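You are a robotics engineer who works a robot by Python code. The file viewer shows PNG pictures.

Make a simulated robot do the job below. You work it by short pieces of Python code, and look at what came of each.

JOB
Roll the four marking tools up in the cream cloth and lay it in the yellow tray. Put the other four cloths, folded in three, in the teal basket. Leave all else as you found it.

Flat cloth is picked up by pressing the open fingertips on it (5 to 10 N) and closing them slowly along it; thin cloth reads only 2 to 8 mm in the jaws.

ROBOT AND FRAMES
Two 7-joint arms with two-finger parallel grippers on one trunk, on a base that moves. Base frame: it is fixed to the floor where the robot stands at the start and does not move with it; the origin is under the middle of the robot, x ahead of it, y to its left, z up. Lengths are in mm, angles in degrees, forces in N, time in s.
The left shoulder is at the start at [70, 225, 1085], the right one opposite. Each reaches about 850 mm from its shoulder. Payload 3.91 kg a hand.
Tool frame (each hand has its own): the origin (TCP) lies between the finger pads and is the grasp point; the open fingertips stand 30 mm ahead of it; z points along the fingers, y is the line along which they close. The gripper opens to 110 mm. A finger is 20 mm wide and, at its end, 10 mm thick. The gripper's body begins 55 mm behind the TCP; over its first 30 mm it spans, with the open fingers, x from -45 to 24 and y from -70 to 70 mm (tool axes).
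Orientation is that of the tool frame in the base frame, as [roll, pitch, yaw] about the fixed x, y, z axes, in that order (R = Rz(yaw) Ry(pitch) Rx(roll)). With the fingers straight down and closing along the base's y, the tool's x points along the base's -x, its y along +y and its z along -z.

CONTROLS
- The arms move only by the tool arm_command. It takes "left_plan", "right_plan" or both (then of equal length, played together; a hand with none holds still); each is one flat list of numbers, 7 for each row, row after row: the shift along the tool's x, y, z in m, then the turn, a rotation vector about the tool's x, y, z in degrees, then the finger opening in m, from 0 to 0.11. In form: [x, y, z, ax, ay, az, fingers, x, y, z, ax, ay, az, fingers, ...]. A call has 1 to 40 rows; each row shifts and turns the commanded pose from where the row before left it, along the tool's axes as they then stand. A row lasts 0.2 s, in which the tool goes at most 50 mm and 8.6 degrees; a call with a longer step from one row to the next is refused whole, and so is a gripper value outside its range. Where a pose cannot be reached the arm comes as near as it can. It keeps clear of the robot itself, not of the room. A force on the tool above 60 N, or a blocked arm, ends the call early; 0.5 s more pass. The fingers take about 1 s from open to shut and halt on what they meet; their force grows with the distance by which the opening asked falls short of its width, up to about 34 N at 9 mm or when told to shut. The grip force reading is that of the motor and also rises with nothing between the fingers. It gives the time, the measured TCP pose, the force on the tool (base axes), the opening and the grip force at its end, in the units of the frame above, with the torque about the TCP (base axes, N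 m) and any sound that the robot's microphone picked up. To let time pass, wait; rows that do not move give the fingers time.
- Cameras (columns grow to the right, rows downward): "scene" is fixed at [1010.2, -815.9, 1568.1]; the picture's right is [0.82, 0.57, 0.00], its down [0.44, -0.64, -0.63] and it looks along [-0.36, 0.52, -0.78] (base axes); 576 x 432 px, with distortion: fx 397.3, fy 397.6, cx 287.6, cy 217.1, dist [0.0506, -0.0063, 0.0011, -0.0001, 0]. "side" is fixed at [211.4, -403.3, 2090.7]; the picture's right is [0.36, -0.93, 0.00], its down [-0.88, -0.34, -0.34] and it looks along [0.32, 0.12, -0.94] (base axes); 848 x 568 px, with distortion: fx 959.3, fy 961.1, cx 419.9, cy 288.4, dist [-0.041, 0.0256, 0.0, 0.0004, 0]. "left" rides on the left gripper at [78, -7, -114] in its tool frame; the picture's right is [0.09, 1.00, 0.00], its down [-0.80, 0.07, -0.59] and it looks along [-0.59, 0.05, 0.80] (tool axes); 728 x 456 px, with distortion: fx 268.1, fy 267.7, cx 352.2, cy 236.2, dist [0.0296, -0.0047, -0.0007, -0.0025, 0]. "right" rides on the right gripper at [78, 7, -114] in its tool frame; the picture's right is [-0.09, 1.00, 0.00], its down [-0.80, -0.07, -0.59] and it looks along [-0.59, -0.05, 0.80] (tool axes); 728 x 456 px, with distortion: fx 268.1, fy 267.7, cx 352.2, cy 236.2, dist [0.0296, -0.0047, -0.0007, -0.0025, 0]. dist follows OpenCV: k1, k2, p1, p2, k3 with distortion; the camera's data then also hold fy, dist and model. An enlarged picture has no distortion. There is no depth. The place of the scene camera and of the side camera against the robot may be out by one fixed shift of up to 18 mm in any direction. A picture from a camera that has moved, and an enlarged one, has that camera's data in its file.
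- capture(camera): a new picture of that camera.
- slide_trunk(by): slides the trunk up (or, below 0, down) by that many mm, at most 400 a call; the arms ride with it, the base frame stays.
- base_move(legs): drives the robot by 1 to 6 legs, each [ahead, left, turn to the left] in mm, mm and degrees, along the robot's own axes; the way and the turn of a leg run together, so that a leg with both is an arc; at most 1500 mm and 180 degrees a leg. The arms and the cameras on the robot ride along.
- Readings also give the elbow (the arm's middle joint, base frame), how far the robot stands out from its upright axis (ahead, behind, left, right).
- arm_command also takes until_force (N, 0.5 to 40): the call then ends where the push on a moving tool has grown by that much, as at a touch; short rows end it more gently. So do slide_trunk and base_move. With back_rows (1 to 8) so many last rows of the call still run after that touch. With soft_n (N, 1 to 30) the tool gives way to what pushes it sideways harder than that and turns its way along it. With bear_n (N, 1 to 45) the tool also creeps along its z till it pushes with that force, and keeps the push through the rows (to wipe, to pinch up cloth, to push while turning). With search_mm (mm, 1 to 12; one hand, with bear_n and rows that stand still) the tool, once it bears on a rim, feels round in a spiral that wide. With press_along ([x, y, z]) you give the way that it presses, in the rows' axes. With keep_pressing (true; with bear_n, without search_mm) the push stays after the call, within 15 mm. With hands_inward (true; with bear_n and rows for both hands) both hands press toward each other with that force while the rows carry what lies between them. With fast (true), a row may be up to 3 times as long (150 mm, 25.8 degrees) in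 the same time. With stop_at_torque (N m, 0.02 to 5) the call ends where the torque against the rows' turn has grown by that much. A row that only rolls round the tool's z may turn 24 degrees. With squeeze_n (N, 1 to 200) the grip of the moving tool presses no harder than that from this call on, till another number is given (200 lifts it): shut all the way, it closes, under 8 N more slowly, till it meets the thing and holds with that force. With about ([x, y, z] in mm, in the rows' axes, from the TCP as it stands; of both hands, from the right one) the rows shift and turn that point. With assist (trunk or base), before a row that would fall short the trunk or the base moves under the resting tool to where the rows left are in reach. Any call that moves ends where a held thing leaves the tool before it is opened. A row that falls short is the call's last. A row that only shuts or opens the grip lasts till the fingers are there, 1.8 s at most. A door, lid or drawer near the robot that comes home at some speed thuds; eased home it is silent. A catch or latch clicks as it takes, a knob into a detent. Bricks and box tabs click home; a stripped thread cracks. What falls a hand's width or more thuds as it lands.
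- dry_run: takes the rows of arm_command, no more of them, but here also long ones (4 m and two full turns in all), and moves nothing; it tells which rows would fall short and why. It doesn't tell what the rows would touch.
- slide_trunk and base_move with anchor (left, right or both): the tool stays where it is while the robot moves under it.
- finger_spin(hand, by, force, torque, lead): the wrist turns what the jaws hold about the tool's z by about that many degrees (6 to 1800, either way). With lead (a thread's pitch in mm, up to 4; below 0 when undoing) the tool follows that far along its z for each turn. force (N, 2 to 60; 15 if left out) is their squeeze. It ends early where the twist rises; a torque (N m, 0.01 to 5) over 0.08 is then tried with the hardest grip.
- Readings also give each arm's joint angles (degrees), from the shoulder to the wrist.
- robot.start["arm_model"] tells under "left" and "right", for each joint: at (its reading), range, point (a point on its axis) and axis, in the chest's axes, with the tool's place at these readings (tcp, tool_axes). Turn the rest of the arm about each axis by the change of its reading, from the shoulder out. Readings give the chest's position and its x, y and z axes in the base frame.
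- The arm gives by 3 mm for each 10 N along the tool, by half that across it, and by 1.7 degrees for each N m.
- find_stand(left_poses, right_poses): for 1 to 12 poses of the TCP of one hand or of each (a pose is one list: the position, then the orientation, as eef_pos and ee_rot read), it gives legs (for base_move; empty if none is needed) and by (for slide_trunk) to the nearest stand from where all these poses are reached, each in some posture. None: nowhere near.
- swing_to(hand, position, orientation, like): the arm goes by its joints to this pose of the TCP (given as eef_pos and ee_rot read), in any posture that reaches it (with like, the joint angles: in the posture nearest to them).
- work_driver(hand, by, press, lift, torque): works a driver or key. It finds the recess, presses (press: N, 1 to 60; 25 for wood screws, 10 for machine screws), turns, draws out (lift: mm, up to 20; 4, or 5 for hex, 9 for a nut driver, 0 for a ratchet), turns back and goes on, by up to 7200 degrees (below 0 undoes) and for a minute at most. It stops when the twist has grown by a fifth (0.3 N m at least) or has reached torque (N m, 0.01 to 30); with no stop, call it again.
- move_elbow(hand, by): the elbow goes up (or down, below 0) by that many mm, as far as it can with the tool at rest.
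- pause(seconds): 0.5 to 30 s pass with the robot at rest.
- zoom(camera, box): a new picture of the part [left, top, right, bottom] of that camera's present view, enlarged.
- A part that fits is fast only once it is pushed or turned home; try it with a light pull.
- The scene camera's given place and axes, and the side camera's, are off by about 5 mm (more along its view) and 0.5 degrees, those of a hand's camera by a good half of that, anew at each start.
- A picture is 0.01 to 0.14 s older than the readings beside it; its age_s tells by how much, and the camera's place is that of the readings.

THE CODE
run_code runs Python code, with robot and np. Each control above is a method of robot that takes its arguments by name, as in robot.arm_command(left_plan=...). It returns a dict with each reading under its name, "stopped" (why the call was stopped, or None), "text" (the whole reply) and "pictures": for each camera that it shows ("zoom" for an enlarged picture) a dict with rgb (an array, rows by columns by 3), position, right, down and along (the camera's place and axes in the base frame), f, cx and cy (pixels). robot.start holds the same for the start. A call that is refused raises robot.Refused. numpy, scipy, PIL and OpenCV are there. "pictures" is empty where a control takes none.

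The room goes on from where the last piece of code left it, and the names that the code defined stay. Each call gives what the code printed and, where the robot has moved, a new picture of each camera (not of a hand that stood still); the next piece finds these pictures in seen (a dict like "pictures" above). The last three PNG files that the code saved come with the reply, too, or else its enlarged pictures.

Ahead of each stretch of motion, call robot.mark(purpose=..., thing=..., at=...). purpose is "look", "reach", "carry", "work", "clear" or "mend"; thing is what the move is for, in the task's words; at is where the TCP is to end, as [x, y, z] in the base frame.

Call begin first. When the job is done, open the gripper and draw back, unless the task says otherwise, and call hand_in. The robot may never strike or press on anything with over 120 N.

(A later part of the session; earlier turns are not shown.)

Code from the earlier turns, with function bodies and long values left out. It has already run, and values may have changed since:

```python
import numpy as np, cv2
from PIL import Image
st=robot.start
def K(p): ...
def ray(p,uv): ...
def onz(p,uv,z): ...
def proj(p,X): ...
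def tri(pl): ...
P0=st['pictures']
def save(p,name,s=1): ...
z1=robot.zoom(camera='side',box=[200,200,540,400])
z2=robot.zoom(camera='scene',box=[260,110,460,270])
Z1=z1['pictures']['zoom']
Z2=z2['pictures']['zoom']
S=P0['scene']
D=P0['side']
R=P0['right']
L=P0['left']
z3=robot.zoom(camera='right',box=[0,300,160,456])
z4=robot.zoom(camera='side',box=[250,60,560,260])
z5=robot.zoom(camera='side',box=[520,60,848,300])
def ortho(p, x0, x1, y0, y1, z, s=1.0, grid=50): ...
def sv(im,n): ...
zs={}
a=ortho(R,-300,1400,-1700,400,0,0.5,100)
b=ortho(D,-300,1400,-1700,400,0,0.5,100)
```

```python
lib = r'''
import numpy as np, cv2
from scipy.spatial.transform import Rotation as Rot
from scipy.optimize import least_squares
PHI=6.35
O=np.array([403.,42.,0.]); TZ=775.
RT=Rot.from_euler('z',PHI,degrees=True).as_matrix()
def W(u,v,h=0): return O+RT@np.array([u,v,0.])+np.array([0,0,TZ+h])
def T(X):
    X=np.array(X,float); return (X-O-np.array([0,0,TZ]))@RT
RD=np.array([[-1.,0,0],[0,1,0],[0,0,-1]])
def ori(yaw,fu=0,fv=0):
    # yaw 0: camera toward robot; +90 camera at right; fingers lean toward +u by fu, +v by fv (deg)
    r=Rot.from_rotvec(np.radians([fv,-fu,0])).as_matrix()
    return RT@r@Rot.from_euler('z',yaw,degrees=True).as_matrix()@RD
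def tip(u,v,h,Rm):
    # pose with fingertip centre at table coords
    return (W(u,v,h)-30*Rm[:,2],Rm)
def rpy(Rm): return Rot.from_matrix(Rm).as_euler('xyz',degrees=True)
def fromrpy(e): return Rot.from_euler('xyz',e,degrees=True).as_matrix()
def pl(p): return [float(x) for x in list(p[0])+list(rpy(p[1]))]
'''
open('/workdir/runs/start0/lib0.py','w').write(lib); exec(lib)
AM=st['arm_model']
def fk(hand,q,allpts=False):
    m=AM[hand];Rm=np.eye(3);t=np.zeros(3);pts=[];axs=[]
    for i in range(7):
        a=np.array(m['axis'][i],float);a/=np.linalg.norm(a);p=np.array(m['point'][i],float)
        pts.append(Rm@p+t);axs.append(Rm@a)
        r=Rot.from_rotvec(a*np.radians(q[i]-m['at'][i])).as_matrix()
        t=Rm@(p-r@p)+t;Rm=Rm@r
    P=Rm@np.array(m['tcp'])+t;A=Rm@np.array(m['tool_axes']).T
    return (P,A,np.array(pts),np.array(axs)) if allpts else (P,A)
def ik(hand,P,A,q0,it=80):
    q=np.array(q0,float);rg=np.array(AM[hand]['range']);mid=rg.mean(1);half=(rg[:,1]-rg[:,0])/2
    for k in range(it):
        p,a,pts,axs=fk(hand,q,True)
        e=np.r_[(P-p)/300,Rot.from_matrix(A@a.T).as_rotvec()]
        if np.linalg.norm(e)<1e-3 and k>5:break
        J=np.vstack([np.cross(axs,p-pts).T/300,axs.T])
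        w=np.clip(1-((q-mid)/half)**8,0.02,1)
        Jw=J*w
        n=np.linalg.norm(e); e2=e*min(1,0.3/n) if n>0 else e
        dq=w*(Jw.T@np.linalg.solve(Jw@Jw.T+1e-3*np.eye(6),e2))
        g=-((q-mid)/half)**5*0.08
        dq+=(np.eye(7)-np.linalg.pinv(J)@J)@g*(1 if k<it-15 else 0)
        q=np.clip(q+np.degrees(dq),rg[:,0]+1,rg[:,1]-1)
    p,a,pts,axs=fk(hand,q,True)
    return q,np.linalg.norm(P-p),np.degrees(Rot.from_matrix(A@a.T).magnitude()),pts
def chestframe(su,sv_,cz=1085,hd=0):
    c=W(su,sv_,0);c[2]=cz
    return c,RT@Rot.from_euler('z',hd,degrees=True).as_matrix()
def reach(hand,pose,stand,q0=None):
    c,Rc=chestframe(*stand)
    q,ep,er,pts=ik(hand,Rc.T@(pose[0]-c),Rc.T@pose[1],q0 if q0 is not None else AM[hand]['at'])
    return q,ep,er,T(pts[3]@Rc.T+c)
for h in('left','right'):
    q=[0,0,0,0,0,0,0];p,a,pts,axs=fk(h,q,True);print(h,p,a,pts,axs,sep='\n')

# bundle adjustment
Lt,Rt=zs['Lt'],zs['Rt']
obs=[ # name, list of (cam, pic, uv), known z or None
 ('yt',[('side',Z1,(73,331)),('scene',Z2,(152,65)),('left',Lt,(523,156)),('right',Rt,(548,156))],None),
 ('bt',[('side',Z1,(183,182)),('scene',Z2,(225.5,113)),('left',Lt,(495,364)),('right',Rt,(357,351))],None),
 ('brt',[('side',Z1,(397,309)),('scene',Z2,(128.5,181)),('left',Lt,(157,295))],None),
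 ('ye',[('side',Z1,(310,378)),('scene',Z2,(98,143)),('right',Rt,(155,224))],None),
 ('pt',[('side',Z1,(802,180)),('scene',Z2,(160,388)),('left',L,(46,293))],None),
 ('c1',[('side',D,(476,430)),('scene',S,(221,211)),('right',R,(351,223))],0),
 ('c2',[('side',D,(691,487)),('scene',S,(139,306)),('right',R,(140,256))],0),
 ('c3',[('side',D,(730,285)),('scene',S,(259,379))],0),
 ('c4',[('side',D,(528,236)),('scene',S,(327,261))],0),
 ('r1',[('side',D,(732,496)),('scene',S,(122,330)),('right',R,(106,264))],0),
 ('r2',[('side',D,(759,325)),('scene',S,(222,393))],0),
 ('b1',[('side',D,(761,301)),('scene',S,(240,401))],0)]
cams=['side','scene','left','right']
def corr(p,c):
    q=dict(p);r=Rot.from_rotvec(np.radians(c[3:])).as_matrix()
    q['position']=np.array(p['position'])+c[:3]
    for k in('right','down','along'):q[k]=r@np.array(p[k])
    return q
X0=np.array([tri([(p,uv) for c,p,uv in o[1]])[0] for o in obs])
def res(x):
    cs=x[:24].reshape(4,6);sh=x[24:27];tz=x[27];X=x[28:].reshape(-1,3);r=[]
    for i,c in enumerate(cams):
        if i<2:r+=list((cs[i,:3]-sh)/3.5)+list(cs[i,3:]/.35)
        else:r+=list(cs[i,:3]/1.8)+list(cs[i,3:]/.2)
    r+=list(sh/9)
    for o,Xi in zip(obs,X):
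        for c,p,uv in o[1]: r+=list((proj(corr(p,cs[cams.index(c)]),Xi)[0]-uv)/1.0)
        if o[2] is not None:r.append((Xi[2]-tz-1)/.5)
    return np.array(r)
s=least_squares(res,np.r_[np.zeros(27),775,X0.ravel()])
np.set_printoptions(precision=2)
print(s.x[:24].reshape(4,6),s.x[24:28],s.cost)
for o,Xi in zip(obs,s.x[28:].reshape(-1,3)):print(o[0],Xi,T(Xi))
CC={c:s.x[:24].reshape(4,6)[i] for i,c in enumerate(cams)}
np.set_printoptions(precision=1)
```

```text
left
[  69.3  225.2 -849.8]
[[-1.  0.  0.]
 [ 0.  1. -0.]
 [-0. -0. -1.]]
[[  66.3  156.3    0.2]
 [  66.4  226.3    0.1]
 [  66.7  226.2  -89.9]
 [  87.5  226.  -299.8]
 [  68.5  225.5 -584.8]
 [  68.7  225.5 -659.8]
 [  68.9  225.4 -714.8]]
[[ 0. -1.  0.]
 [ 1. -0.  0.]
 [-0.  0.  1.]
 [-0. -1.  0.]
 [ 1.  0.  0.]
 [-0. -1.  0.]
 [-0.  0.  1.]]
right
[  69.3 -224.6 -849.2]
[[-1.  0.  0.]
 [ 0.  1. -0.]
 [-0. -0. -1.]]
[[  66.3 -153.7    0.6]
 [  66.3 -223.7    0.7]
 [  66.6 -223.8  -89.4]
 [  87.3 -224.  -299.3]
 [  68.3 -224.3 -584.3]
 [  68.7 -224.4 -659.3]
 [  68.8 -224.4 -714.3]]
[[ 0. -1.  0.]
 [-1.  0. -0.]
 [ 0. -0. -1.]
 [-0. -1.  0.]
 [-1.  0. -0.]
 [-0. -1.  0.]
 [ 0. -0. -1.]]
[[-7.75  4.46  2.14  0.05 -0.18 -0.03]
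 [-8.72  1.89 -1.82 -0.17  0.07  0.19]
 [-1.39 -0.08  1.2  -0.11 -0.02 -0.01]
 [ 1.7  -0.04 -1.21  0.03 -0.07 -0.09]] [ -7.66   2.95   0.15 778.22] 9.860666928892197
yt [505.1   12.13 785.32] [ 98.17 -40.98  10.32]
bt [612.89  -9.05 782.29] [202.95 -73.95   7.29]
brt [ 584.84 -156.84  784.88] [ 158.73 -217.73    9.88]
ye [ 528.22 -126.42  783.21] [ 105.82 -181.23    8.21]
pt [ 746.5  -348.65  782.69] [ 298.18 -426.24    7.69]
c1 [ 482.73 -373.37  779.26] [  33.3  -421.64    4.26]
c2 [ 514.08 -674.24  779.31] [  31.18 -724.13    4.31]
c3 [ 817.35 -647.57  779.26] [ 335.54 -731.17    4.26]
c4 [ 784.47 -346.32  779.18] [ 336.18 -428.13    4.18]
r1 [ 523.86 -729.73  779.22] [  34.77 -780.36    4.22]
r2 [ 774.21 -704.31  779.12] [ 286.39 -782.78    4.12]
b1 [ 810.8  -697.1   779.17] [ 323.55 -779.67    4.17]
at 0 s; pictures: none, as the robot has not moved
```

```python
TZ=778.
zb=robot.zoom(camera='scene',box=[60,0,340,250])['pictures']['zoom']
im=np.array(zb['rgb']).astype(np.uint8).copy()
zc=corr(zb,CC['scene'])
for x in(0,100,200):
  for y in (0,):
    a=proj(zc,[[x,y,z] for z in(200,500,778,900,1085)]).astype(int)
    for i in range(4):cv2.line(im,tuple(map(int,a[i])),tuple(map(int,a[i+1])),(0,255,0),1)
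    for b in a:cv2.circle(im,tuple(map(int,b)),2,(255,0,0),-1)
sv(cv2.resize(im,None,fx=2,fy=2),'a.png')
ql=[20,30,-20,80,-20,-60,0];qr=[20,30,-20,80,-20,-60,0]
for cz in(1085,1200,1300):
  stand=(-200,-440,cz);print(cz)
  for nm,h,p in[('yel','left',tip(102,-111,2,ori(-90))),('blue','left',tip(240,-145,2,ori(-65))),('pink','left',tip(298,-340,2,ori(-90))),
     ('place','left',tip(110,-575,2,ori(-90))),('placeR','right',tip(110,-575,2,ori(90))),
     ('r-40','left',tip(130,-510,2,ori(-90,40))),('r+50','left',tip(130,-510,2,ori(-90,-50))),('r+50far','left',tip(280,-510,2,ori(-90,-50))),
     ('Rr-40','right',tip(130,-640,2,ori(90,40))),('Rr+50','right',tip(130,-640,2,ori(90,-50))),('Rr+50far','right',tip(280,-640,2,ori(90,-50))),
     ('tray','left',tip(410,-200,10,ori(-90))),('trayR','right',tip(410,-260,10,ori(90))),('bask','right',tip(462,-680,10,ori(0)))]:
    q,ep,er,el=reach(h,p,stand,ql);print(' ',nm,q.round(0),round(ep),round(er),el.round(0))
```

```text
1085
  yel [  -8.  -19.   31.  142.  -16. -114. -113.] 26 13 [-155. -303.   21.]
  blue [  10.  -13.   21.  120.  -18. -114.  -72.] 26 15 [ -62. -277.   22.]
  pink [  18.    2.  -26.  105.   28. -114.  -90.] 33 8 [ -24. -210.   27.]
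  place [  12.  -13.  -58.  106.   15. -114.  -44.] 21 10 [ -60. -296.   27.]
  placeR [ -23.  -11.   -8.  143.  -28. -114.  -61.] 24 10 [-230. -606.   29.]
  r-40 [  30.   11.  -79.  124.  -20. -112.    8.] 0 0 [  19. -176.   51.]
  r+50 [   5.  -18.  -22.   93.   12. -114.  -68.] 118 36 [ -90. -314.   27.]
  r+50far [  74.  -22.   27.    3.  -28. -114.  -33.] 31 14 [ 142. -318.  249.]
  Rr-40 [-12.  55. -10. 143. -83. -69.  45.] 74 12 [-152. -907.  131.]
  Rr+50 [ -61.   28.  -16.  143.   40. -114. -112.] 332 19 [-359. -799.  162.]
  Rr+50far [  10.    4.    4.   97.  -19. -114.  -77.] 142 44 [ -63. -686.   16.]
  tray [  40.    1.    1.   75.    0. -114.  -91.] 5 1 [  77. -208.   93.]
  trayR [ 77. -22.  -8.   8. -24. -86. -32.] 137 11 [ 141. -549.  267.]
  bask [  52.    0.    8.   55.  -21. -108.   15.] 0 0 [ 117. -667.  142.]
1200
  yel [ -11.  -22.   37.  128.  -33. -109.  -99.] 0 0 [-173. -313.  141.]
  blue [  11.  -14.   32.  103.  -51. -114.  -47.] 0 0 [ -60. -278.  138.]
  pink [  19.  -19.    9.   84.  -64. -113.  -31.] 0 0 [ -20. -308.  160.]
  place [   2.  -17.  -43.   92.  -36. -109.  -11.] 0 0 [-109. -316.  140.]
  placeR [ -22.  -18.    1.  126.  -52. -111.  -48.] 0 0 [-219. -570.  150.]
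  r-40 [  45.   13. -107.  111.   11.  -97.    6.] 0 0 [  74. -163.  210.]
  r+50 [   6.  -20.  -21.   78.   16. -114.  -73.] 57 23 [ -86. -325.  147.]
  r+50far [  56.  -22.   14.   16.   -8. -107.  -56.] 33 15 [ 110. -322.  283.]
  Rr-40 [-13.  65. -62. 136.  47. -53. -53.] 0 0 [-155. -928.  282.]
  Rr+50 [ -43.  -14.   20.  123.  -41. -114.  -72.] 279 16 [-318. -597.  195.]
  Rr+50far [  64.    1.   13.    3.  -29. -114.  -59.] 30 6 [ 145. -674.  309.]
  tray [ 49.   6.  10.  42. -81. -94. -20.] 0 0 [ 104. -182.  241.]
  trayR [ 80. -22. -17.   3. -16. -64. -37.] 199 22 [ 141. -546.  393.]
  bask [ 49.   3.   3.  43. -19. -92.  15.] 0 0 [ 105. -679.  240.]
1300
  yel [-14.  47.  -5. 107. -81. -46.   9.] 0 0 [-164.    5.  318.]
  blue [ 10.  -1.  26.  82. -79. -95. -12.] 0 0 [ -62. -208.  230.]
  pink [ 22.  -1. -10.  66. -67. -87. -14.] 0 0 [  -1. -222.  252.]
  place [  8. -10. -49.  78. -36. -91.  -4.] 0 0 [ -80. -283.  234.]
  placeR [-16.  -4.  -0. 108. -73. -94. -18.] 0 0 [-198. -641.  230.]
  r-40 [  39.    8. -119.   92.   44.  -84.  -15.] 0 0 [  50. -192.  285.]
  r+50 [  28.  -22.   -9.   34.    8. -113.  -70.] 56 5 [  14. -329.  287.]
  r+50far [ 52. -22.  -8.  15.  33. -91. -99.] 96 28 [  97. -329.  368.]
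  Rr-40 [-10.  56. -67. 117.  41. -43. -46.] 0 0 [-155. -903.  342.]
  Rr+50 [  -1.   -2.    5.   83.  -24. -114.  -70.] 46 20 [-117. -655.  223.]
  Rr+50far [  54.   -0.    5.    7.  -24. -105.  -66.] 17 8 [ 120. -664.  361.]
  tray [ 48.  12. -17.  30. -58. -66. -32.] 0 0 [ 100. -158.  341.]
  trayR [ 72. -22. -10.   6. -26. -65. -33.] 173 17 [ 136. -548.  455.]
  bask [ 60.   1.   1.   7.  -0. -67.  -2.] 2 0 [ 136. -671.  390.]
at 0 s; pictures: a.png
```

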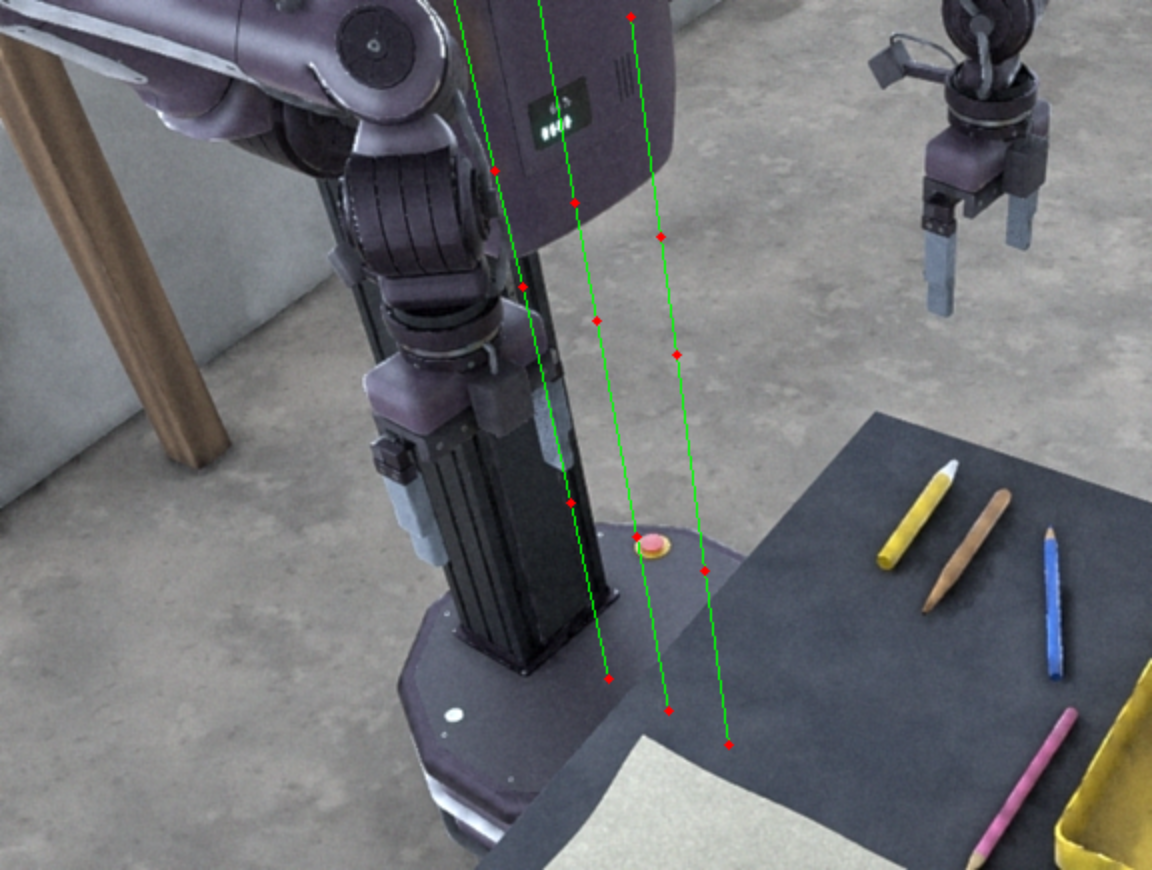

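```python
import time
rng=np.random.default_rng(0)
def best(hand,pose,stand,n=8):
    rg=np.array(AM[hand]['range']);out=[]
    seeds=[[20,30,-20,80,-20,-60,0],[20,80,-20,90,-70,0,40],[60,60,-70,90,-50,0,80],[110,30,-100,90,-70,20,140],[0,120,0,120,-60,30,120],[40,40,-90,80,20,-70,0]]
    for q0 in seeds:
        q,ep,er,el=reach(hand,pose,stand,q0)
        if ep<2 and er<1: out.append((np.min(np.minimum(q-rg[:,0],rg[:,1]-q)),q,el))
    return max(out,key=lambda a:a[0]) if out else None
t=time.time()
for stand in[(-200,-500,1200),(-130,-500,1250),(-260,-500,1250)]:
  print(stand)
  for u in(130,260):
    for f in(-60,-40,-20,40,60):
        b=best('right',tip(u,-640,10,ori(90,f)),stand)
        print('  u',u,'fu',f,None if b is None else (round(b[0]),b[1].round(0),b[2].round(0)))
  for f in(-60,-40,40,60):
        b=best('right',tip(180,-600,10,ori(0,0,f)),stand)
        print('  fv',f,None if b is None else (round(b[0]),b[1].round(0),b[2].round(0)))
print(time.time()-t)
# basket / tray rim heights
z6=robot.zoom(camera='scene',box=[260,230,450,432])['pictures']['zoom'];save(z6,'a.png')
```

```text
(-200, -500, 1200)
  u 130 fu -60 None
  u 130 fu -40 (13, array([  92.,   19., -129.,   85.,  -71.,   41.,   59.]), array([ 155., -808.,  422.]))
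  u 130 fu -20 (18, array([  95.,   32., -123.,  107.,  -66.,   15.,   72.]), array([ 130., -867.,  435.]))
  u 130 fu 40 (8, array([  78.,   43., -130.,  136.,  -40.,  -79.,   68.]), array([  89., -917.,  362.]))
  u 130 fu 60 (3, array([  57.,   34., -123.,  125.,  -72., -112.,  100.]), array([  77., -880.,  275.]))
  u 260 fu -60 None
  u 260 fu -40 None
  u 260 fu -20 (17, array([  95.,   16., -128.,   74.,  -67.,   32.,   56.]), array([ 158., -793.,  439.]))
  u 260 fu 40 (23, array([ 58.,  53., -96., 121., -30., -63.,  31.]), array([  31., -952.,  317.]))
  u 260 fu 60 (21, array([ 21.,  46., -88., 115.,  63., -47., -57.]), array([ -53., -927.,  217.]))
  fv -60 None
  fv -40 None
  fv 40 (33, array([ 42.,  62., -69., 111., -51.,   5., 126.]), array([ -21., -979.,  310.]))
  fv 60 (42, array([ 33.,  63., -67., 102., -38.,  27., 116.]), array([ -45., -984.,  301.]))
(-130, -500, 1250)
  u 130 fu -60 (8, array([  78.,    7., -139.,   68.,  -76.,   59.,   46.]), array([ 227., -747.,  399.]))
  u 130 fu -40 (17, array([  83.,   25., -126.,   94.,  -67.,   29.,   65.]), array([ 213., -834.,  429.]))
  u 130 fu -20 (22, array([  85.,   34., -123.,  113.,  -62.,    2.,   76.]), array([ 192., -878.,  440.]))
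  u 130 fu 40 (7, array([  53.,   35., -122.,  128.,  -77.,  -96.,  103.]), array([ 136., -880.,  311.]))
  u 130 fu 60 (3, array([-16.,  42., -85., 115.,  81., -15., -72.]), array([-128., -911.,  247.]))
  u 260 fu -60 None
  u 260 fu -40 (9, array([  84.,    5., -138.,   57.,  -73.,   52.,   45.]), array([ 233., -737.,  428.]))
  u 260 fu -20 (21, array([  89.,   23., -126.,   87.,  -63.,   19.,   63.]), array([ 219., -826.,  458.]))
  u 260 fu 40 (23, array([ 15.,  52., -81., 121.,  39., -62., -41.]), array([  -7., -947.,  279.]))
  u 260 fu 60 (12, array([  9.,  43., -90., 111.,  72., -36., -61.]), array([ -26., -916.,  244.]))
  fv -60 None
  fv -40 None
  fv 40 (29, array([ 33.,  66., -75., 115., -39.,  -1., 120.]), array([  17., -990.,  358.]))
  fv 60 (40, array([ 25.,  66., -73., 104., -28.,  25., 111.]), array([   0., -991.,  350.]))
(-260, -500, 1250)
  u 130 fu -60 None
  u 130 fu -40 (9, array([  84.,    5., -138.,   57.,  -73.,   52.,   45.]), array([ 103., -737.,  428.]))
  u 130 fu -20 (21, array([  89.,   23., -126.,   87.,  -63.,   19.,   63.]), array([  89., -826.,  458.]))
  u 130 fu 40 (23, array([ 15.,  52., -81., 121.,  39., -62., -41.]), array([-137., -947.,  279.]))
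  u 130 fu 60 (12, array([  9.,  43., -90., 111.,  72., -36., -61.]), array([-156., -916.,  244.]))
  u 260 fu -60 None
  u 260 fu -40 None
  u 260 fu -20 (10, array([  84.,    1., -137.,   41.,  -68.,   44.,   43.]), array([ 103., -714.,  427.]))
  u 260 fu 40 (40, array([ 58.,  46., -99., 104., -20., -55.,  23.]), array([  -6., -926.,  352.]))
  u 260 fu 60 (39, array([ 20.,  41., -78.,  99.,  45., -43., -45.]), array([-106., -904.,  249.]))
  fv -60 None
  fv -40 (1, array([  84.,  -22., -144.,   58.,  -83.,   16.,  169.]), array([  77., -600.,  427.]))
  fv 40 (42, array([  68.,   51., -104.,   93.,  -34.,   16.,  130.]), array([  -8., -946.,  392.]))
  fv 60 (45, array([  58.,   52., -102.,   83.,  -20.,   38.,  125.]), array([ -28., -949.,  363.]))
3.6863064765930176
at 0 s; pictures: a.png
```

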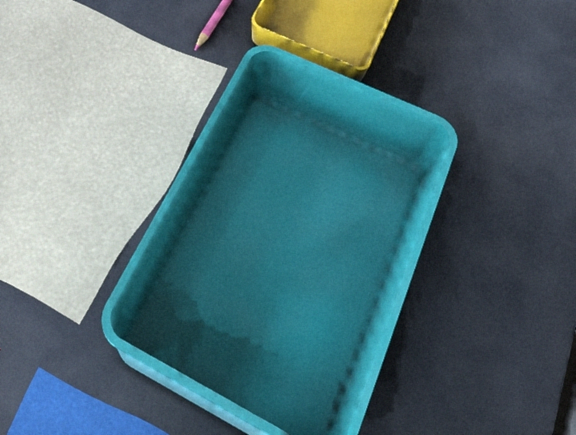

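```python
def C(p,cam): return corr(p,CC[cam])
Z4=C(z4['pictures']['zoom'],'side');Z5=C(z5['pictures']['zoom'],'side');Z6=C(z6,'scene');Z2c=C(Z2,'scene');Z1c=C(Z1,'side')
for nm,a,b in[('tray nl',(Z4,(52,278)),(Z2c,(369,104))),('tray fl',(Z4,(116,90)),(Z2c,(490,142))),('tray nr',(Z4,(700,428)),(Z2c,(230,352))),('tray fr',(Z4,(748,232)),(Z2c,(371,411))),
  ('bask nl',(Z5,(124,322)),(Z6,(250,48))),('bask fl',(Z5,(188,52)),(Z6,(455,121))),('bask nr',(Z5,(636,443)),(Z6,(103,335)))]:
    X,e=tri([a,b]);print(nm,T(X),e)
for nm,a,b,r in[('yel',(73,331),(311,378),8.5),('brown',(127,250),(397,309),7),('blue',(183,182),(470,132),5.5),('pink',(523,105),(802,180),5.5)]:
    A=T(onz(Z1c,[a,b],TZ+r));d=A[1]-A[0];print(nm,A[0],A[1],A.mean(0),np.linalg.norm(d).round(),np.degrees(np.arctan2(d[0],-d[1])).round(1))
for cz in(1085,1150,1215):
  stand=(-180,-480,cz);print(cz)
  for nm,h,p in[('yel','left',tip(102,-111,2,ori(-90))),('pink','left',tip(298,-340,2,ori(-90))),
     ('place','left',tip(75,-575,2,ori(-90))),('pinchL','left',tip(50,-475,2,ori(-90))),('pinchR','right',tip(50,-680,2,ori(90))),
     ('R+35','right',tip(140,-580,2,ori(90,35))),('R-45','right',tip(140,-580,20,ori(90,-45))),
     ('L+35','left',tip(140,-580,2,ori(-90,35))),('L-45','left',tip(140,-580,20,ori(-90,-45))),
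     ('tray','left',tip(410,-200,10,ori(-90)))]:
    b=best(h,p,stand);print(' ',nm,None if b is None else (round(b[0]),b[1].round(0),b[2].round(0)))
```

```text
tray nl [342.2 -27.7  40.3] [1.8, 1.8]
tray fl [466.5 -24.2  38.3] [0.2, 0.2]
tray nr [ 344.6 -389.2   44.4] [0.9, 0.9]
tray fr [ 468.4 -387.3   41.1] [0.1, 0.1]
bask nl [ 366.  -442.6   80.9] [4.6, 4.6]
bask fl [ 559.8 -437.5   88.1] [1.6, 1.6]
bask nr [ 371.8 -748.    77.9] [0.1, 0.1]
yel [ 97.5 -41.7   8.5] [ 105.7 -182.2    8.5] [ 101.6 -112.     8.5] 141.0 3.3
brown [153.2 -55.7   7. ] [ 158.8 -218.     7. ] [ 156.  -136.8    7. ] 162.0 2.0
blue [202.8 -73.7   5.5] [ 277.1 -228.8    5.5] [ 240.  -151.3    5.5] 172.0 25.6
pink [ 302.1 -254.7    5.5] [ 297.9 -426.4    5.5] [ 300.  -340.6    5.5] 172.0 -1.4
1085
  yel (8, array([ 32., 103., -41., 136., -76.,   2.,  38.]), array([-131.,   41.,  363.]))
  pink (17, array([ 111.,   30., -121.,  100.,  -67.,   15.,   69.]), array([ 140., -120.,  396.]))
  place (14, array([ 109.,   -9., -104.,  112.,  -68.,   11.,  121.]), array([ 165., -321.,  397.]))
  pinchL (11, array([ 108.,    7., -104.,  133.,  -69.,    5.,  125.]), array([ 173., -237.,  397.]))
  pinchR None
  R+35 None
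  R-45 (8, array([ 108.,   16., -127.,   94.,  -76.,   58.,   65.]), array([ 168., -772.,  387.]))
  L+35 (1, array([  26.,    4.,  -76.,  119.,  -18., -114.,    3.]), array([  25., -252.,   40.]))
  L-45 (7, array([ 103.,  -16., -124.,   66.,  -68.,   71.,   79.]), array([ 164., -354.,  363.]))
  tray (16, array([ 109.,   30., -130.,   69.,  -68.,   26.,   38.]), array([ 142., -115.,  384.]))
1150
  yel (12, array([ -1., 105., -26., 132., -60.,  -6.,  37.]), array([-94.,  38., 441.]))
  pink (22, array([ 103.,   28., -123.,   97.,  -62.,    9.,   67.]), array([ 154., -127.,  424.]))
  place (11, array([  99.,  -12., -110.,  108.,  -66.,    2.,  118.]), array([ 174., -332.,  412.]))
  pinchL (16, array([  98.,    4., -113.,  128.,  -67.,   -7.,  121.]), array([ 185., -249.,  408.]))
  pinchR None
  R+35 (5, array([ -1.,  34., -40., 139., -76., -92.,  37.]), array([-104., -862.,  117.]))
  R-45 (11, array([  98.,   14., -128.,   88.,  -73.,   52.,   63.]), array([ 179., -762.,  405.]))
  L+35 (10, array([  30.,    9.,  -85.,  113.,  -14., -105.,    9.]), array([  40., -229.,  115.]))
  L-45 (3, array([  95.,  -20., -129.,   59.,  -66.,   68.,   77.]), array([ 164., -369.,  383.]))
  tray (18, array([ 101.,   30., -129.,   66.,  -63.,   22.,   38.]), array([ 152., -119.,  414.]))
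1215
  yel (21, array([  92.,   91., -125.,  123.,  -62.,  -17.,   29.]), array([-100.,   46.,  426.]))
  pink (23, array([  94.,   26., -124.,   91.,  -58.,    4.,   65.]), array([ 163., -138.,  448.]))
  place (10, array([  89.,  -13., -117.,  101.,  -64.,   -6.,  113.]), array([ 174., -339.,  422.]))
  pinchL (19, array([  88.,    3., -120.,  120.,  -65.,  -16.,  114.]), array([ 186., -253.,  416.]))
  pinchR (7, array([ 54.,  63., -91., 136., -77., -35.,  69.]), array([  10., -962.,  347.]))
  R+35 (15, array([  56.,   41., -131.,  129.,   56.,  -81.,  -25.]), array([  77., -887.,  295.]))
  R-45 (13, array([  89.,   11., -130.,   79.,  -71.,   48.,   60.]), array([ 184., -745.,  423.]))
  L+35 (19, array([ 36.,  10., -98., 106.,   1., -96.,   7.]), array([  62., -223.,  195.]))
  L-45 None
  tray (17, array([  93.,   27., -130.,   60.,  -57.,   21.,   38.]), array([ 161., -131.,  439.]))
at 0 s; pictures: none, as the robot has not moved
```

```python
from scipy.spatial.transform import Slerp
ST=dict(robot.start); GR={'left':110.,'right':110.}
def upd(r):
    global ST
    ST.update({k:v for k,v in r.items() if k!='pictures'}); return r
def cur(h): return (np.array(ST[h+'_eef_pos'],float),fromrpy(ST[h+'_ee_rot']))
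def tipnow(h):
    p,Rm=cur(h);return T(p+30*Rm[:,2])
def rep(r=None):
    if r is not None and r.get('stopped'):print('STOPPED:',r['stopped'])
    if r is not None:
        for l in r['text'].split('\n'):
            if l and not any(l.startswith(k) for k in('time','left_','right_','trunk travel','robot x','stands out','chest')):print('  |',l)
    for h in('left','right'):
        p,Rm=cur(h);z=Rm[:,2]@RT
        print(h[0].upper(),'tip',tipnow(h),'z',np.round(z,2).tolist(),'F',np.array(ST[h+'_wrist_force'])@RT,'gap',ST[h+'_finger_gap'],'g',ST[h+'_gripper_force'],'q',np.round(ST[h+'_joint angles']).astype(int).tolist())
def plan(wp,v=200,w=36,sm=0.4,gs=110,start=None,hold=0):
    # wp: {hand:[(pose,grip[,speed])...]} ; same count for both hands
    hs=list(wp);n=len(wp[hs[0]]);Pn={};Rn={};Gn={};du=np.zeros(n)
    for h in hs:
        p0,R0=cur(h) if start is None else start[h]
        P=[p0];Rs=[R0];G=[GR[h]]
        for i,x in enumerate(wp[h]):
            ps=x[0] if x[0] is not None else (P[-1],Rs[-1]); g=G[-1] if len(x)<2 or x[1] is None else x[1]
            vv=x[2] if len(x)>2 else v
            du[i]=max(du[i],np.linalg.norm(ps[0]-P[-1])/vv,np.degrees(Rot.from_matrix(Rs[-1].T@ps[1]).magnitude())/w,abs(g-G[-1])/gs,0.05)
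            P.append(np.array(ps[0],float));Rs.append(ps[1]);G.append(g)
        Pn[h]=np.array(P);Rn[h]=Rot.from_matrix(np.array(Rs));Gn[h]=np.array(G,float)
    ts=np.r_[0,np.cumsum(du)];N=int(np.ceil((ts[-1]+sm)/0.2-1e-6));ts*= (N*0.2-sm)/ts[-1]
    out={};poses={}
    for h in hs:
        sl=Slerp(ts,Rn[h]);pp=Pn[h][0];Rp=Rn[h][0].as_matrix();rows=[];ps=[];gp=Gn[h][0]
        for k in range(1,N+1):
            tt=np.clip(k*0.2-np.linspace(0,sm,9),0,ts[-1])
            if k==N: tt=np.full(9,ts[-1])
            p=np.array([np.interp(tt,ts,Pn[h][:,j]).mean() for j in range(3)]);Rm=sl(tt).mean().as_matrix()
            g=float(np.interp(min(k*0.2,ts[-1]),ts,Gn[h]))
            if abs(g-gp)<3 and g!=Gn[h][-1]: g=gp
            gp=g
            rows.append(list(Rp.T@(p-pp)/1000)+list(np.degrees(Rot.from_matrix(Rp.T@Rm).as_rotvec()))+[min(max(g,0),110)/1000]);pp,Rp=p,Rm;ps.append((p,Rm))
        for k in range(hold): rows.append([0]*6+[rows[-1][6]])
        out[h]=np.array(rows);poses[h]=ps
    return out
def kw_(rows,a=0,b=40): return {h+'_plan':[float(x) for x in r[a:b].ravel()] for h,r in rows.items()}
def dry(wp,**k):
    rows=plan(wp,**k);n=len(next(iter(rows.values())))
    if n>40:
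        k2=dict(k);k2['v']=k.get('v',200)*n/34;k2['w']=k.get('w',36)*n/34;rows=plan({h:[x[:2] for x in l] for h,l in wp.items()},**k2)
    r=robot.dry_run(**kw_(rows));print('dry',n,'rows:',r['text'][:700]);return r
def go(wp,opts={},quiet=False,**k):
    rows=plan(wp,**k);n=len(next(iter(rows.values())))
    for a in range(0,n,40):
        r=upd(robot.arm_command(**kw_(rows,a,a+40),**opts))
        if r['stopped']:break
    for h in rows:GR[h]=rows[h][-1][6]*1000
    if not quiet or r['stopped']:rep(r)
    return r
def mark(purpose,thing,pose): robot.mark(purpose=purpose,thing=thing,at=[float(x) for x in (pose[0] if isinstance(pose,tuple) else pose)])
def standnow():
    x,y,hd=ST['robot x, y, heading'];return T([x,y,TZ])[:2],hd-PHI,ST['chest position'][2]
def leg(su,sv_,hd=0):
    x,y,h=ST['robot x, y, heading'];t=W(su,sv_)[:2]-[x,y];a=np.radians(h)
    d=np.array([[np.cos(a),np.sin(a)],[-np.sin(a),np.cos(a)]])@t;th=np.radians(PHI+hd-h)
    if abs(th)>1e-4:
        V=np.array([[np.sin(th),-(1-np.cos(th))],[1-np.cos(th),np.sin(th)]])/th;d=np.linalg.solve(V,d)
    return [float(d[0]),float(d[1]),float(np.degrees(th))]
def tmap(p,u0,u1,v0,v1,h=0,s=1.5,grid=50):
    q=dict(p);q['position']=T(p['position'])
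    for k in('right','down','along'):q[k]=np.array(p[k])@RT
    return ortho(q,u0,u1,v0,v1,h,s,grid)
def cap(cam): return C(robot.capture(camera=cam)['pictures'][cam],cam)
def zoom(cam,box): return C(robot.zoom(camera=cam,box=[int(b) for b in box])['pictures']['zoom'],cam)
def zoomat(cam,pts,pad=15):
    p=cap(cam);uv=proj(p,[W(*x) for x in pts]);Hh,Ww=p['rgb'].shape[:2]
    b=[max(0,uv[:,0].min()-pad),max(0,uv[:,1].min()-pad),min(Ww,uv[:,0].max()+pad),min(Hh,uv[:,1].max()+pad)]
    return zoom(cam,b)
mark('reach','marking tools',tip(102,-112,200,ori(-90)))
r=upd(robot.slide_trunk(by=115));rep(r)
r=upd(robot.base_move(legs=[leg(-215,-490)]));rep(r);print(standnow())
```

```text
L tip [ 76.8  33.9 255.6] z [-0.0, 0.0, -1.0] F [-0.5  1.6 -1. ] gap 109.9 g 0.1 q [126, 23, -112, 98, -78, 31, 162]
R tip [ -81.9 -395.3  266.1] z [-0.0, -0.0, -1.0] F [0.2 0.3 0.8] gap 109.9 g 0.1 q [1, 130, 6, 125, -70, 36, 133]
L tip [ 262.7 -392.8  256. ] z [-0.0, 0.0, -1.0] F [ 0.   3.7 -0.6] gap 109.9 g 0.1 q [126, 23, -112, 98, -78, 31, 162]
R tip [ 156.6 -838.3  266.5] z [-0.0, -0.0, -1.0] F [-0.2  1.3 -0.5] gap 109.9 g 0.0 q [2, 130, 6, 124, -70, 36, 132]
(array([-215.1, -481.6]), 0.4500000000000002, 1199.0)
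at 6 s; pictures: scene, right, left, side
```

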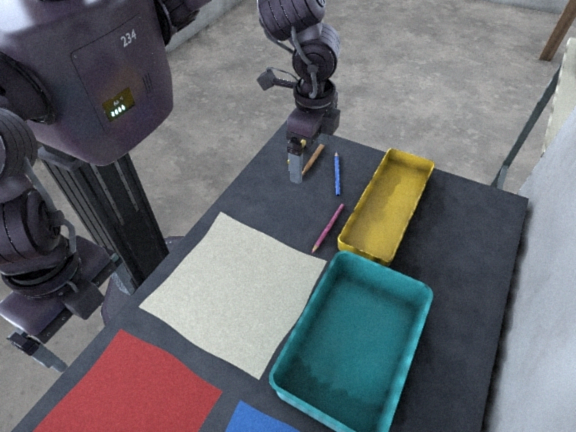

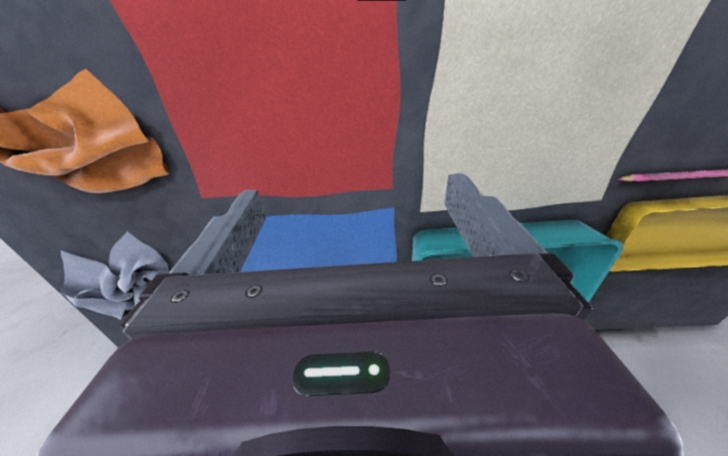

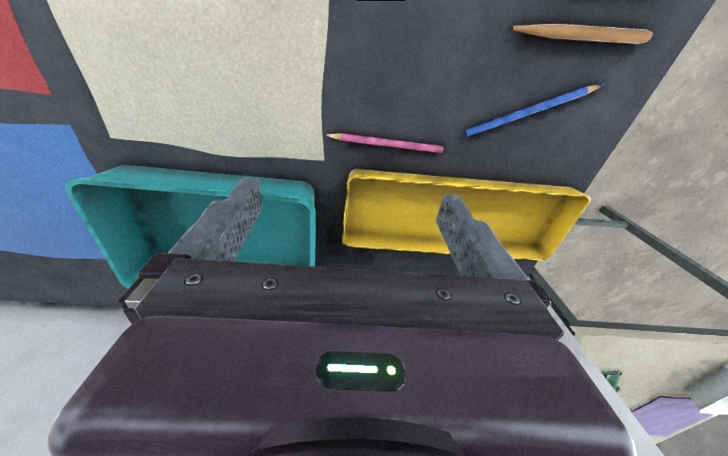

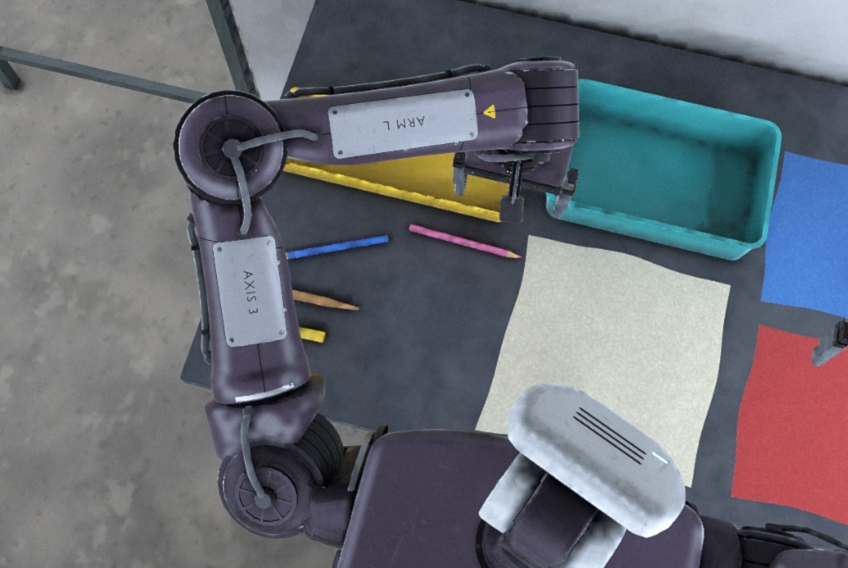

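```python
Lc=C(seen['left'],'left');Rc=C(seen['right'],'right')
print(T(onz(Lc,[(327,135),(443,149),(466,133),(604,85)],TZ+5.5)),T(onz(Lc,[(513,28),(652,37)],TZ+7)),T(onz(Lc,[(324,160),(110,137)],TZ+1)),T(onz(Rc,[(420,211),(601,200)],TZ+1)))
sv(tmap(Rc,0,760,-1560,-400,0,1.2),'a.png')
R1=Rc
za=zoom('right',[0,50,200,330]);save(za,'b.png',1.5)
pk=tip(300,-337,8,ori(-91.4))
dry({'left':[(tip(300,-337,70,ori(-91.4)),45),(pk,45,120)]})
```

```text
[[ 297.2 -425.     5.5]
 [ 301.1 -254.3    5.5]
 [ 276.2 -228.6    5.5]
 [ 204.3  -74.8    5.5]] [[ 159.2 -216.5    7. ]
 [ 154.1  -53.1    7. ]] [[ 335.9 -428.5    1. ]
 [ 333.6 -730.6    1. ]] [[ 334.5 -733.2    1. ]
 [ 337.4 -431.4    1. ]]
dry 18 rows: every row is in reach
at 6 s; pictures: scene, side, a.png, b.png
```

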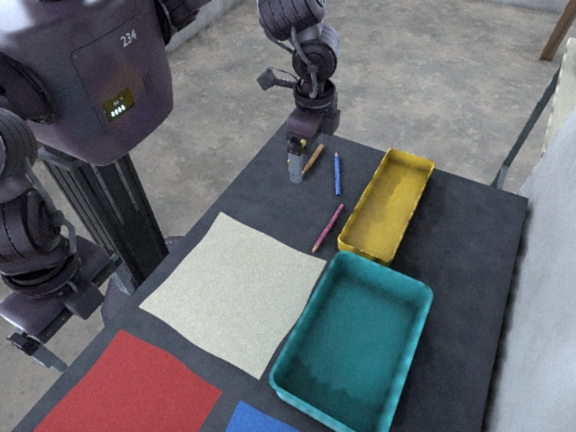

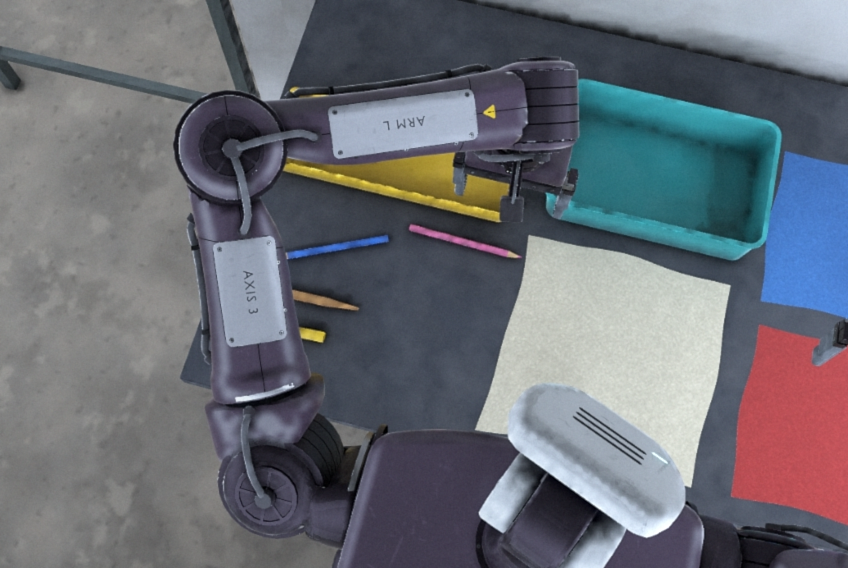

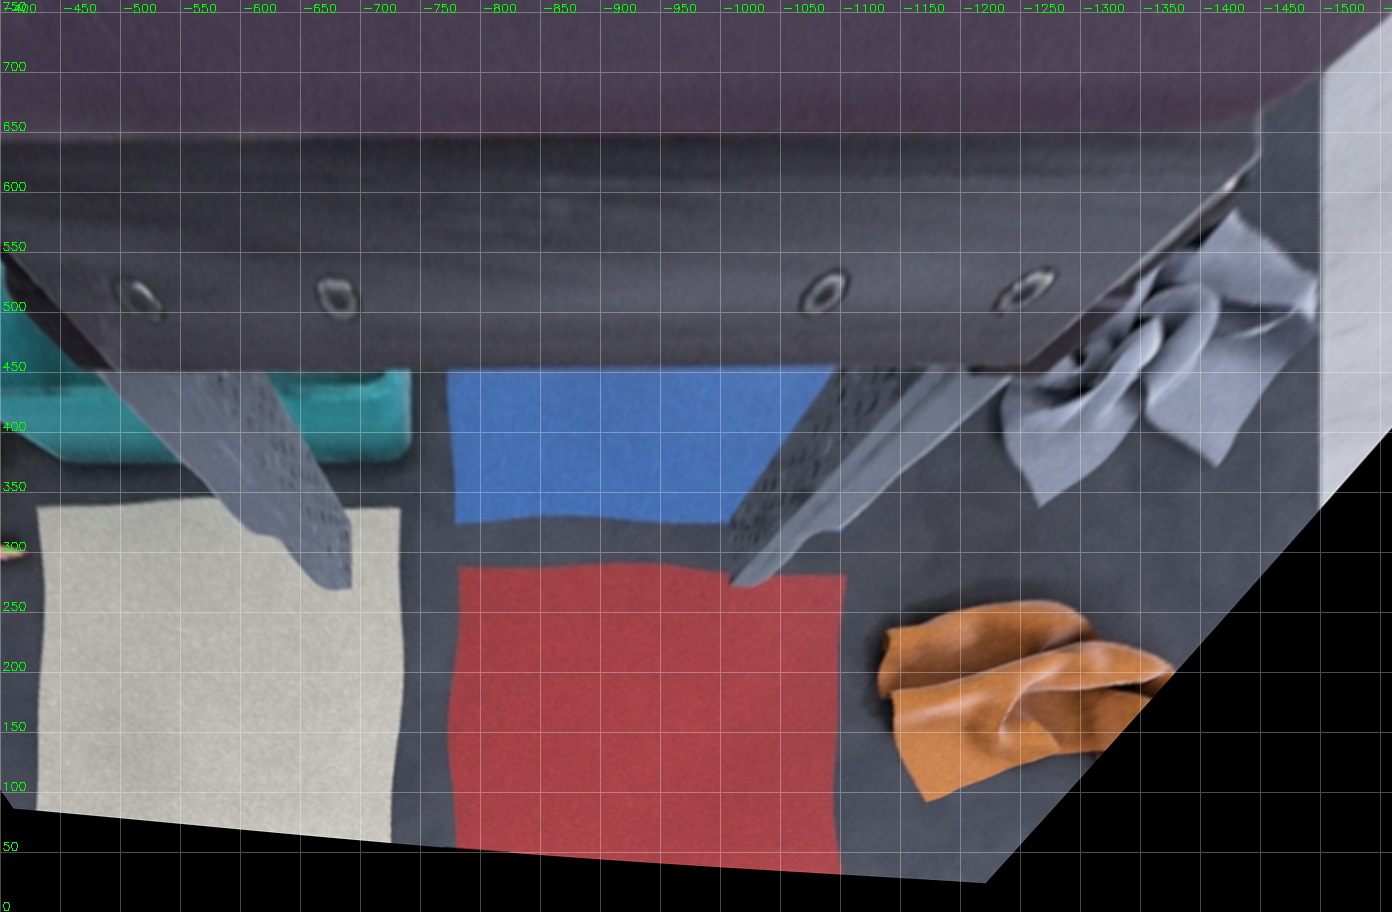

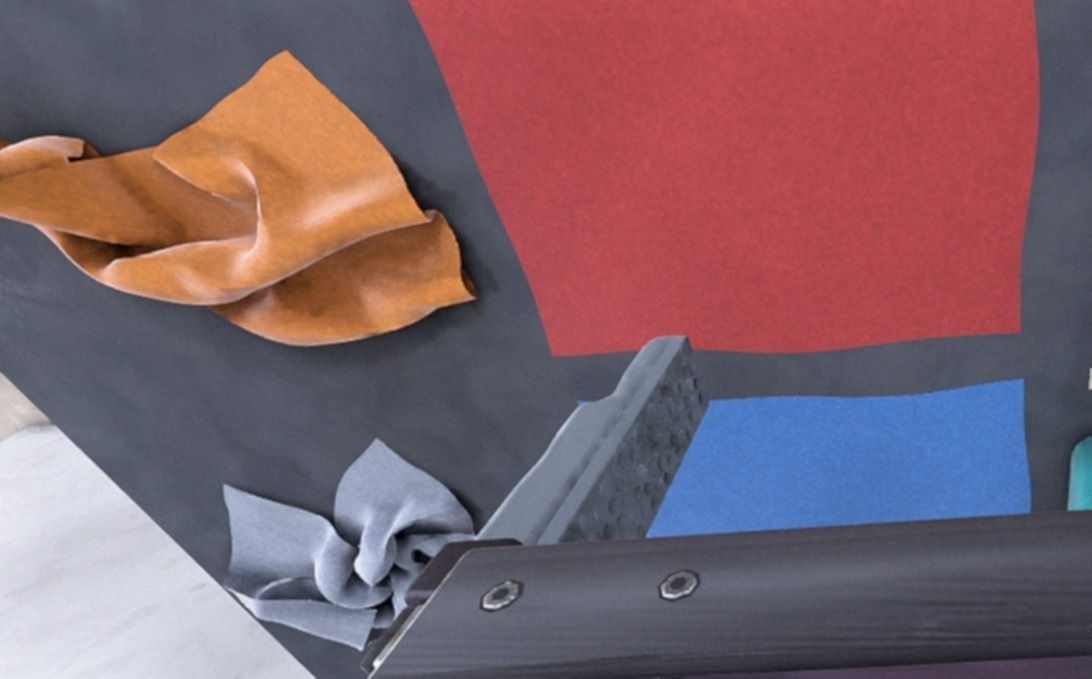

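```python
mark('reach','pink marking pencil',tip(299.5,-337,1,ori(-91.4)))
r=go({'left':[(tip(299.5,-337,70,ori(-91.4)),32),(tip(299.5,-337,7,ori(-91.4)),32,120)]})
r=upd(robot.arm_command(left_plan=[0,0,0.002,0,0,0,0.032]*7,until_force=5));rep(r)
```

```text
| left joints allow a turn about the tool's z of: [240.0, -120.0]
L tip [ 298.1 -335.7    7.7] z [0.0, 0.0, -1.0] F [1.3 3.  1.5] gap 33.1 g 0.2 q [99, 23, -127, 87, -57, 10, 62]
R tip [ 156.  -837.7  267.1] z [-0.0, -0.0, -1.0] F [-1.   0.6 -0.5] gap 109.9 g 0.1 q [2, 130, 6, 124, -71, 36, 132]
STOPPED: stopped in row 6 (left hand): the force on the tool changed by as much as was asked; the commanded pose now lies on the row's line, as far along as the tool got
  | left joints allow a turn about the tool's z of: [240.0, -120.0]
  | stopped in row 6 (left hand): the force on the tool changed by as much as was asked; the commanded pose now lies on the row's line, as far along as the tool got
L tip [ 298.3 -336.     2.2] z [0.0, 0.0, -1.0] F [-1.5  3.6  0.9] gap 33.3 g 0.8 q [99, 23, -127, 87, -56, 10, 62]
R tip [ 156.  -837.7  267.1] z [0.0, -0.0, -1.0] F [-0.8  0.8 -0.5] gap 109.9 g 0.1 q [2, 130, 6, 124, -71, 36, 132]
at 12 s; pictures: scene, left, side
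```

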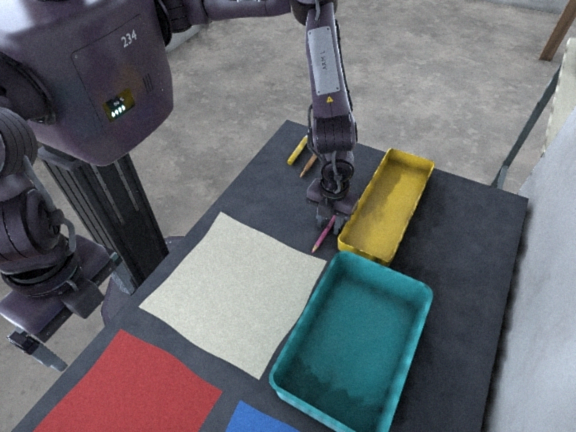

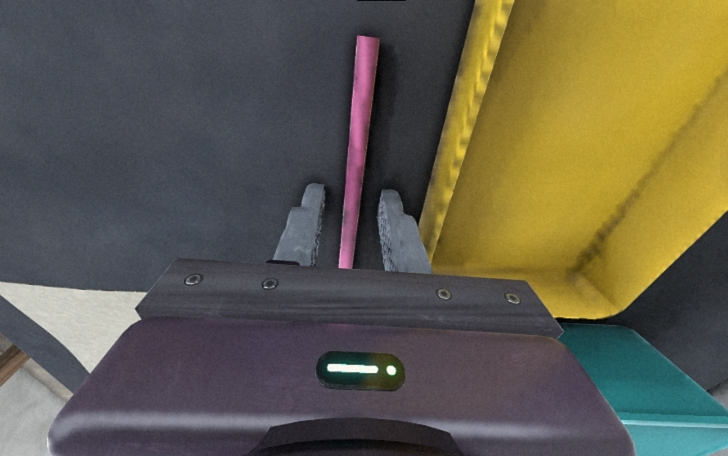

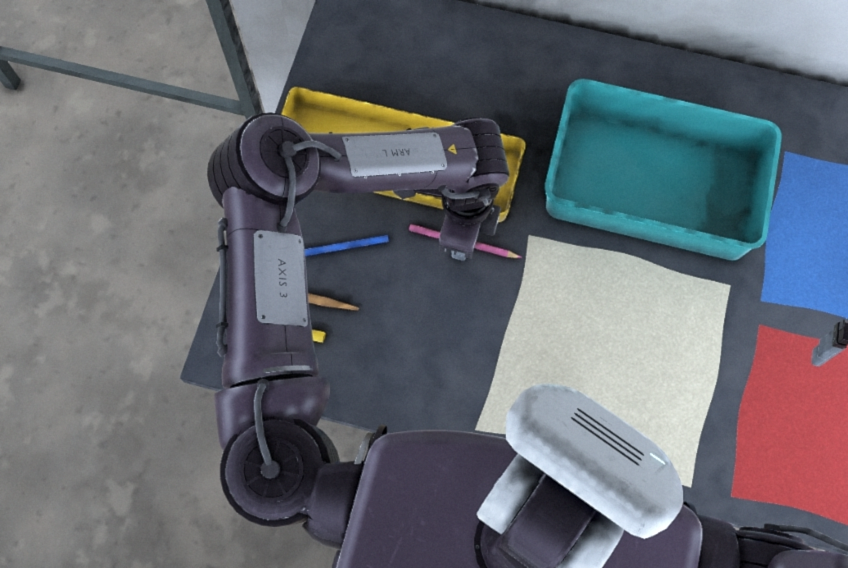

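```python
def grip(hs,g,n=1,opts={},hold=1):
    if isinstance(hs,str):hs=[hs]
    kw={}
    for h in hs:
        gs=list(np.linspace(GR[h],g,n+1)[1:])+[g]*hold
        kw[h+'_plan']=[float(x) for gg in gs for x in [0,0,0,0,0,0,gg/1000]];GR[h]=g
    return upd(robot.arm_command(**kw,**opts))
r=grip('left',0,opts=dict(squeeze_n=15));rep(r)
if 6<ST['left_finger_gap']<14:
    o=ori(-90)
    mark('carry','pink marking pencil',tip(155,-572,4.5,o))
    r=go({'left':[(tip(292,-336,45,o),0,130),(tip(155,-572,45,o),0),(tip(155,-572,4.5,o),0,70)]})
```

```text
| left joints allow a turn about the tool's z of: [240.0, -120.0]
L tip [ 297.9 -335.7    2.2] z [-0.0, 0.0, -1.0] F [-0.7  3.   1.8] gap 9.6 g 20.1 q [98, 23, -127, 86, -56, 10, 62]
R tip [ 155.9 -837.7  267.1] z [-0.0, -0.0, -1.0] F [-0.9  1.4  0. ] gap 109.9 g 0.0 q [2, 130, 6, 124, -71, 36, 132]
  | left joints allow a turn about the tool's z of: [120.0, -80.0]
L tip [ 155.3 -571.9    4.1] z [0.0, -0.0, -1.0] F [ 1.1  1.7 -0.4] gap 9.3 g 19.4 q [92, -8, -116, 89, -64, 2, 96]
R tip [ 156.  -837.8  267.1] z [-0.0, -0.0, -1.0] F [-0.3  0.9 -0.1] gap 109.9 g 0.0 q [2, 130, 6, 125, -70, 36, 133]
at 17 s; pictures: scene, left, side
```

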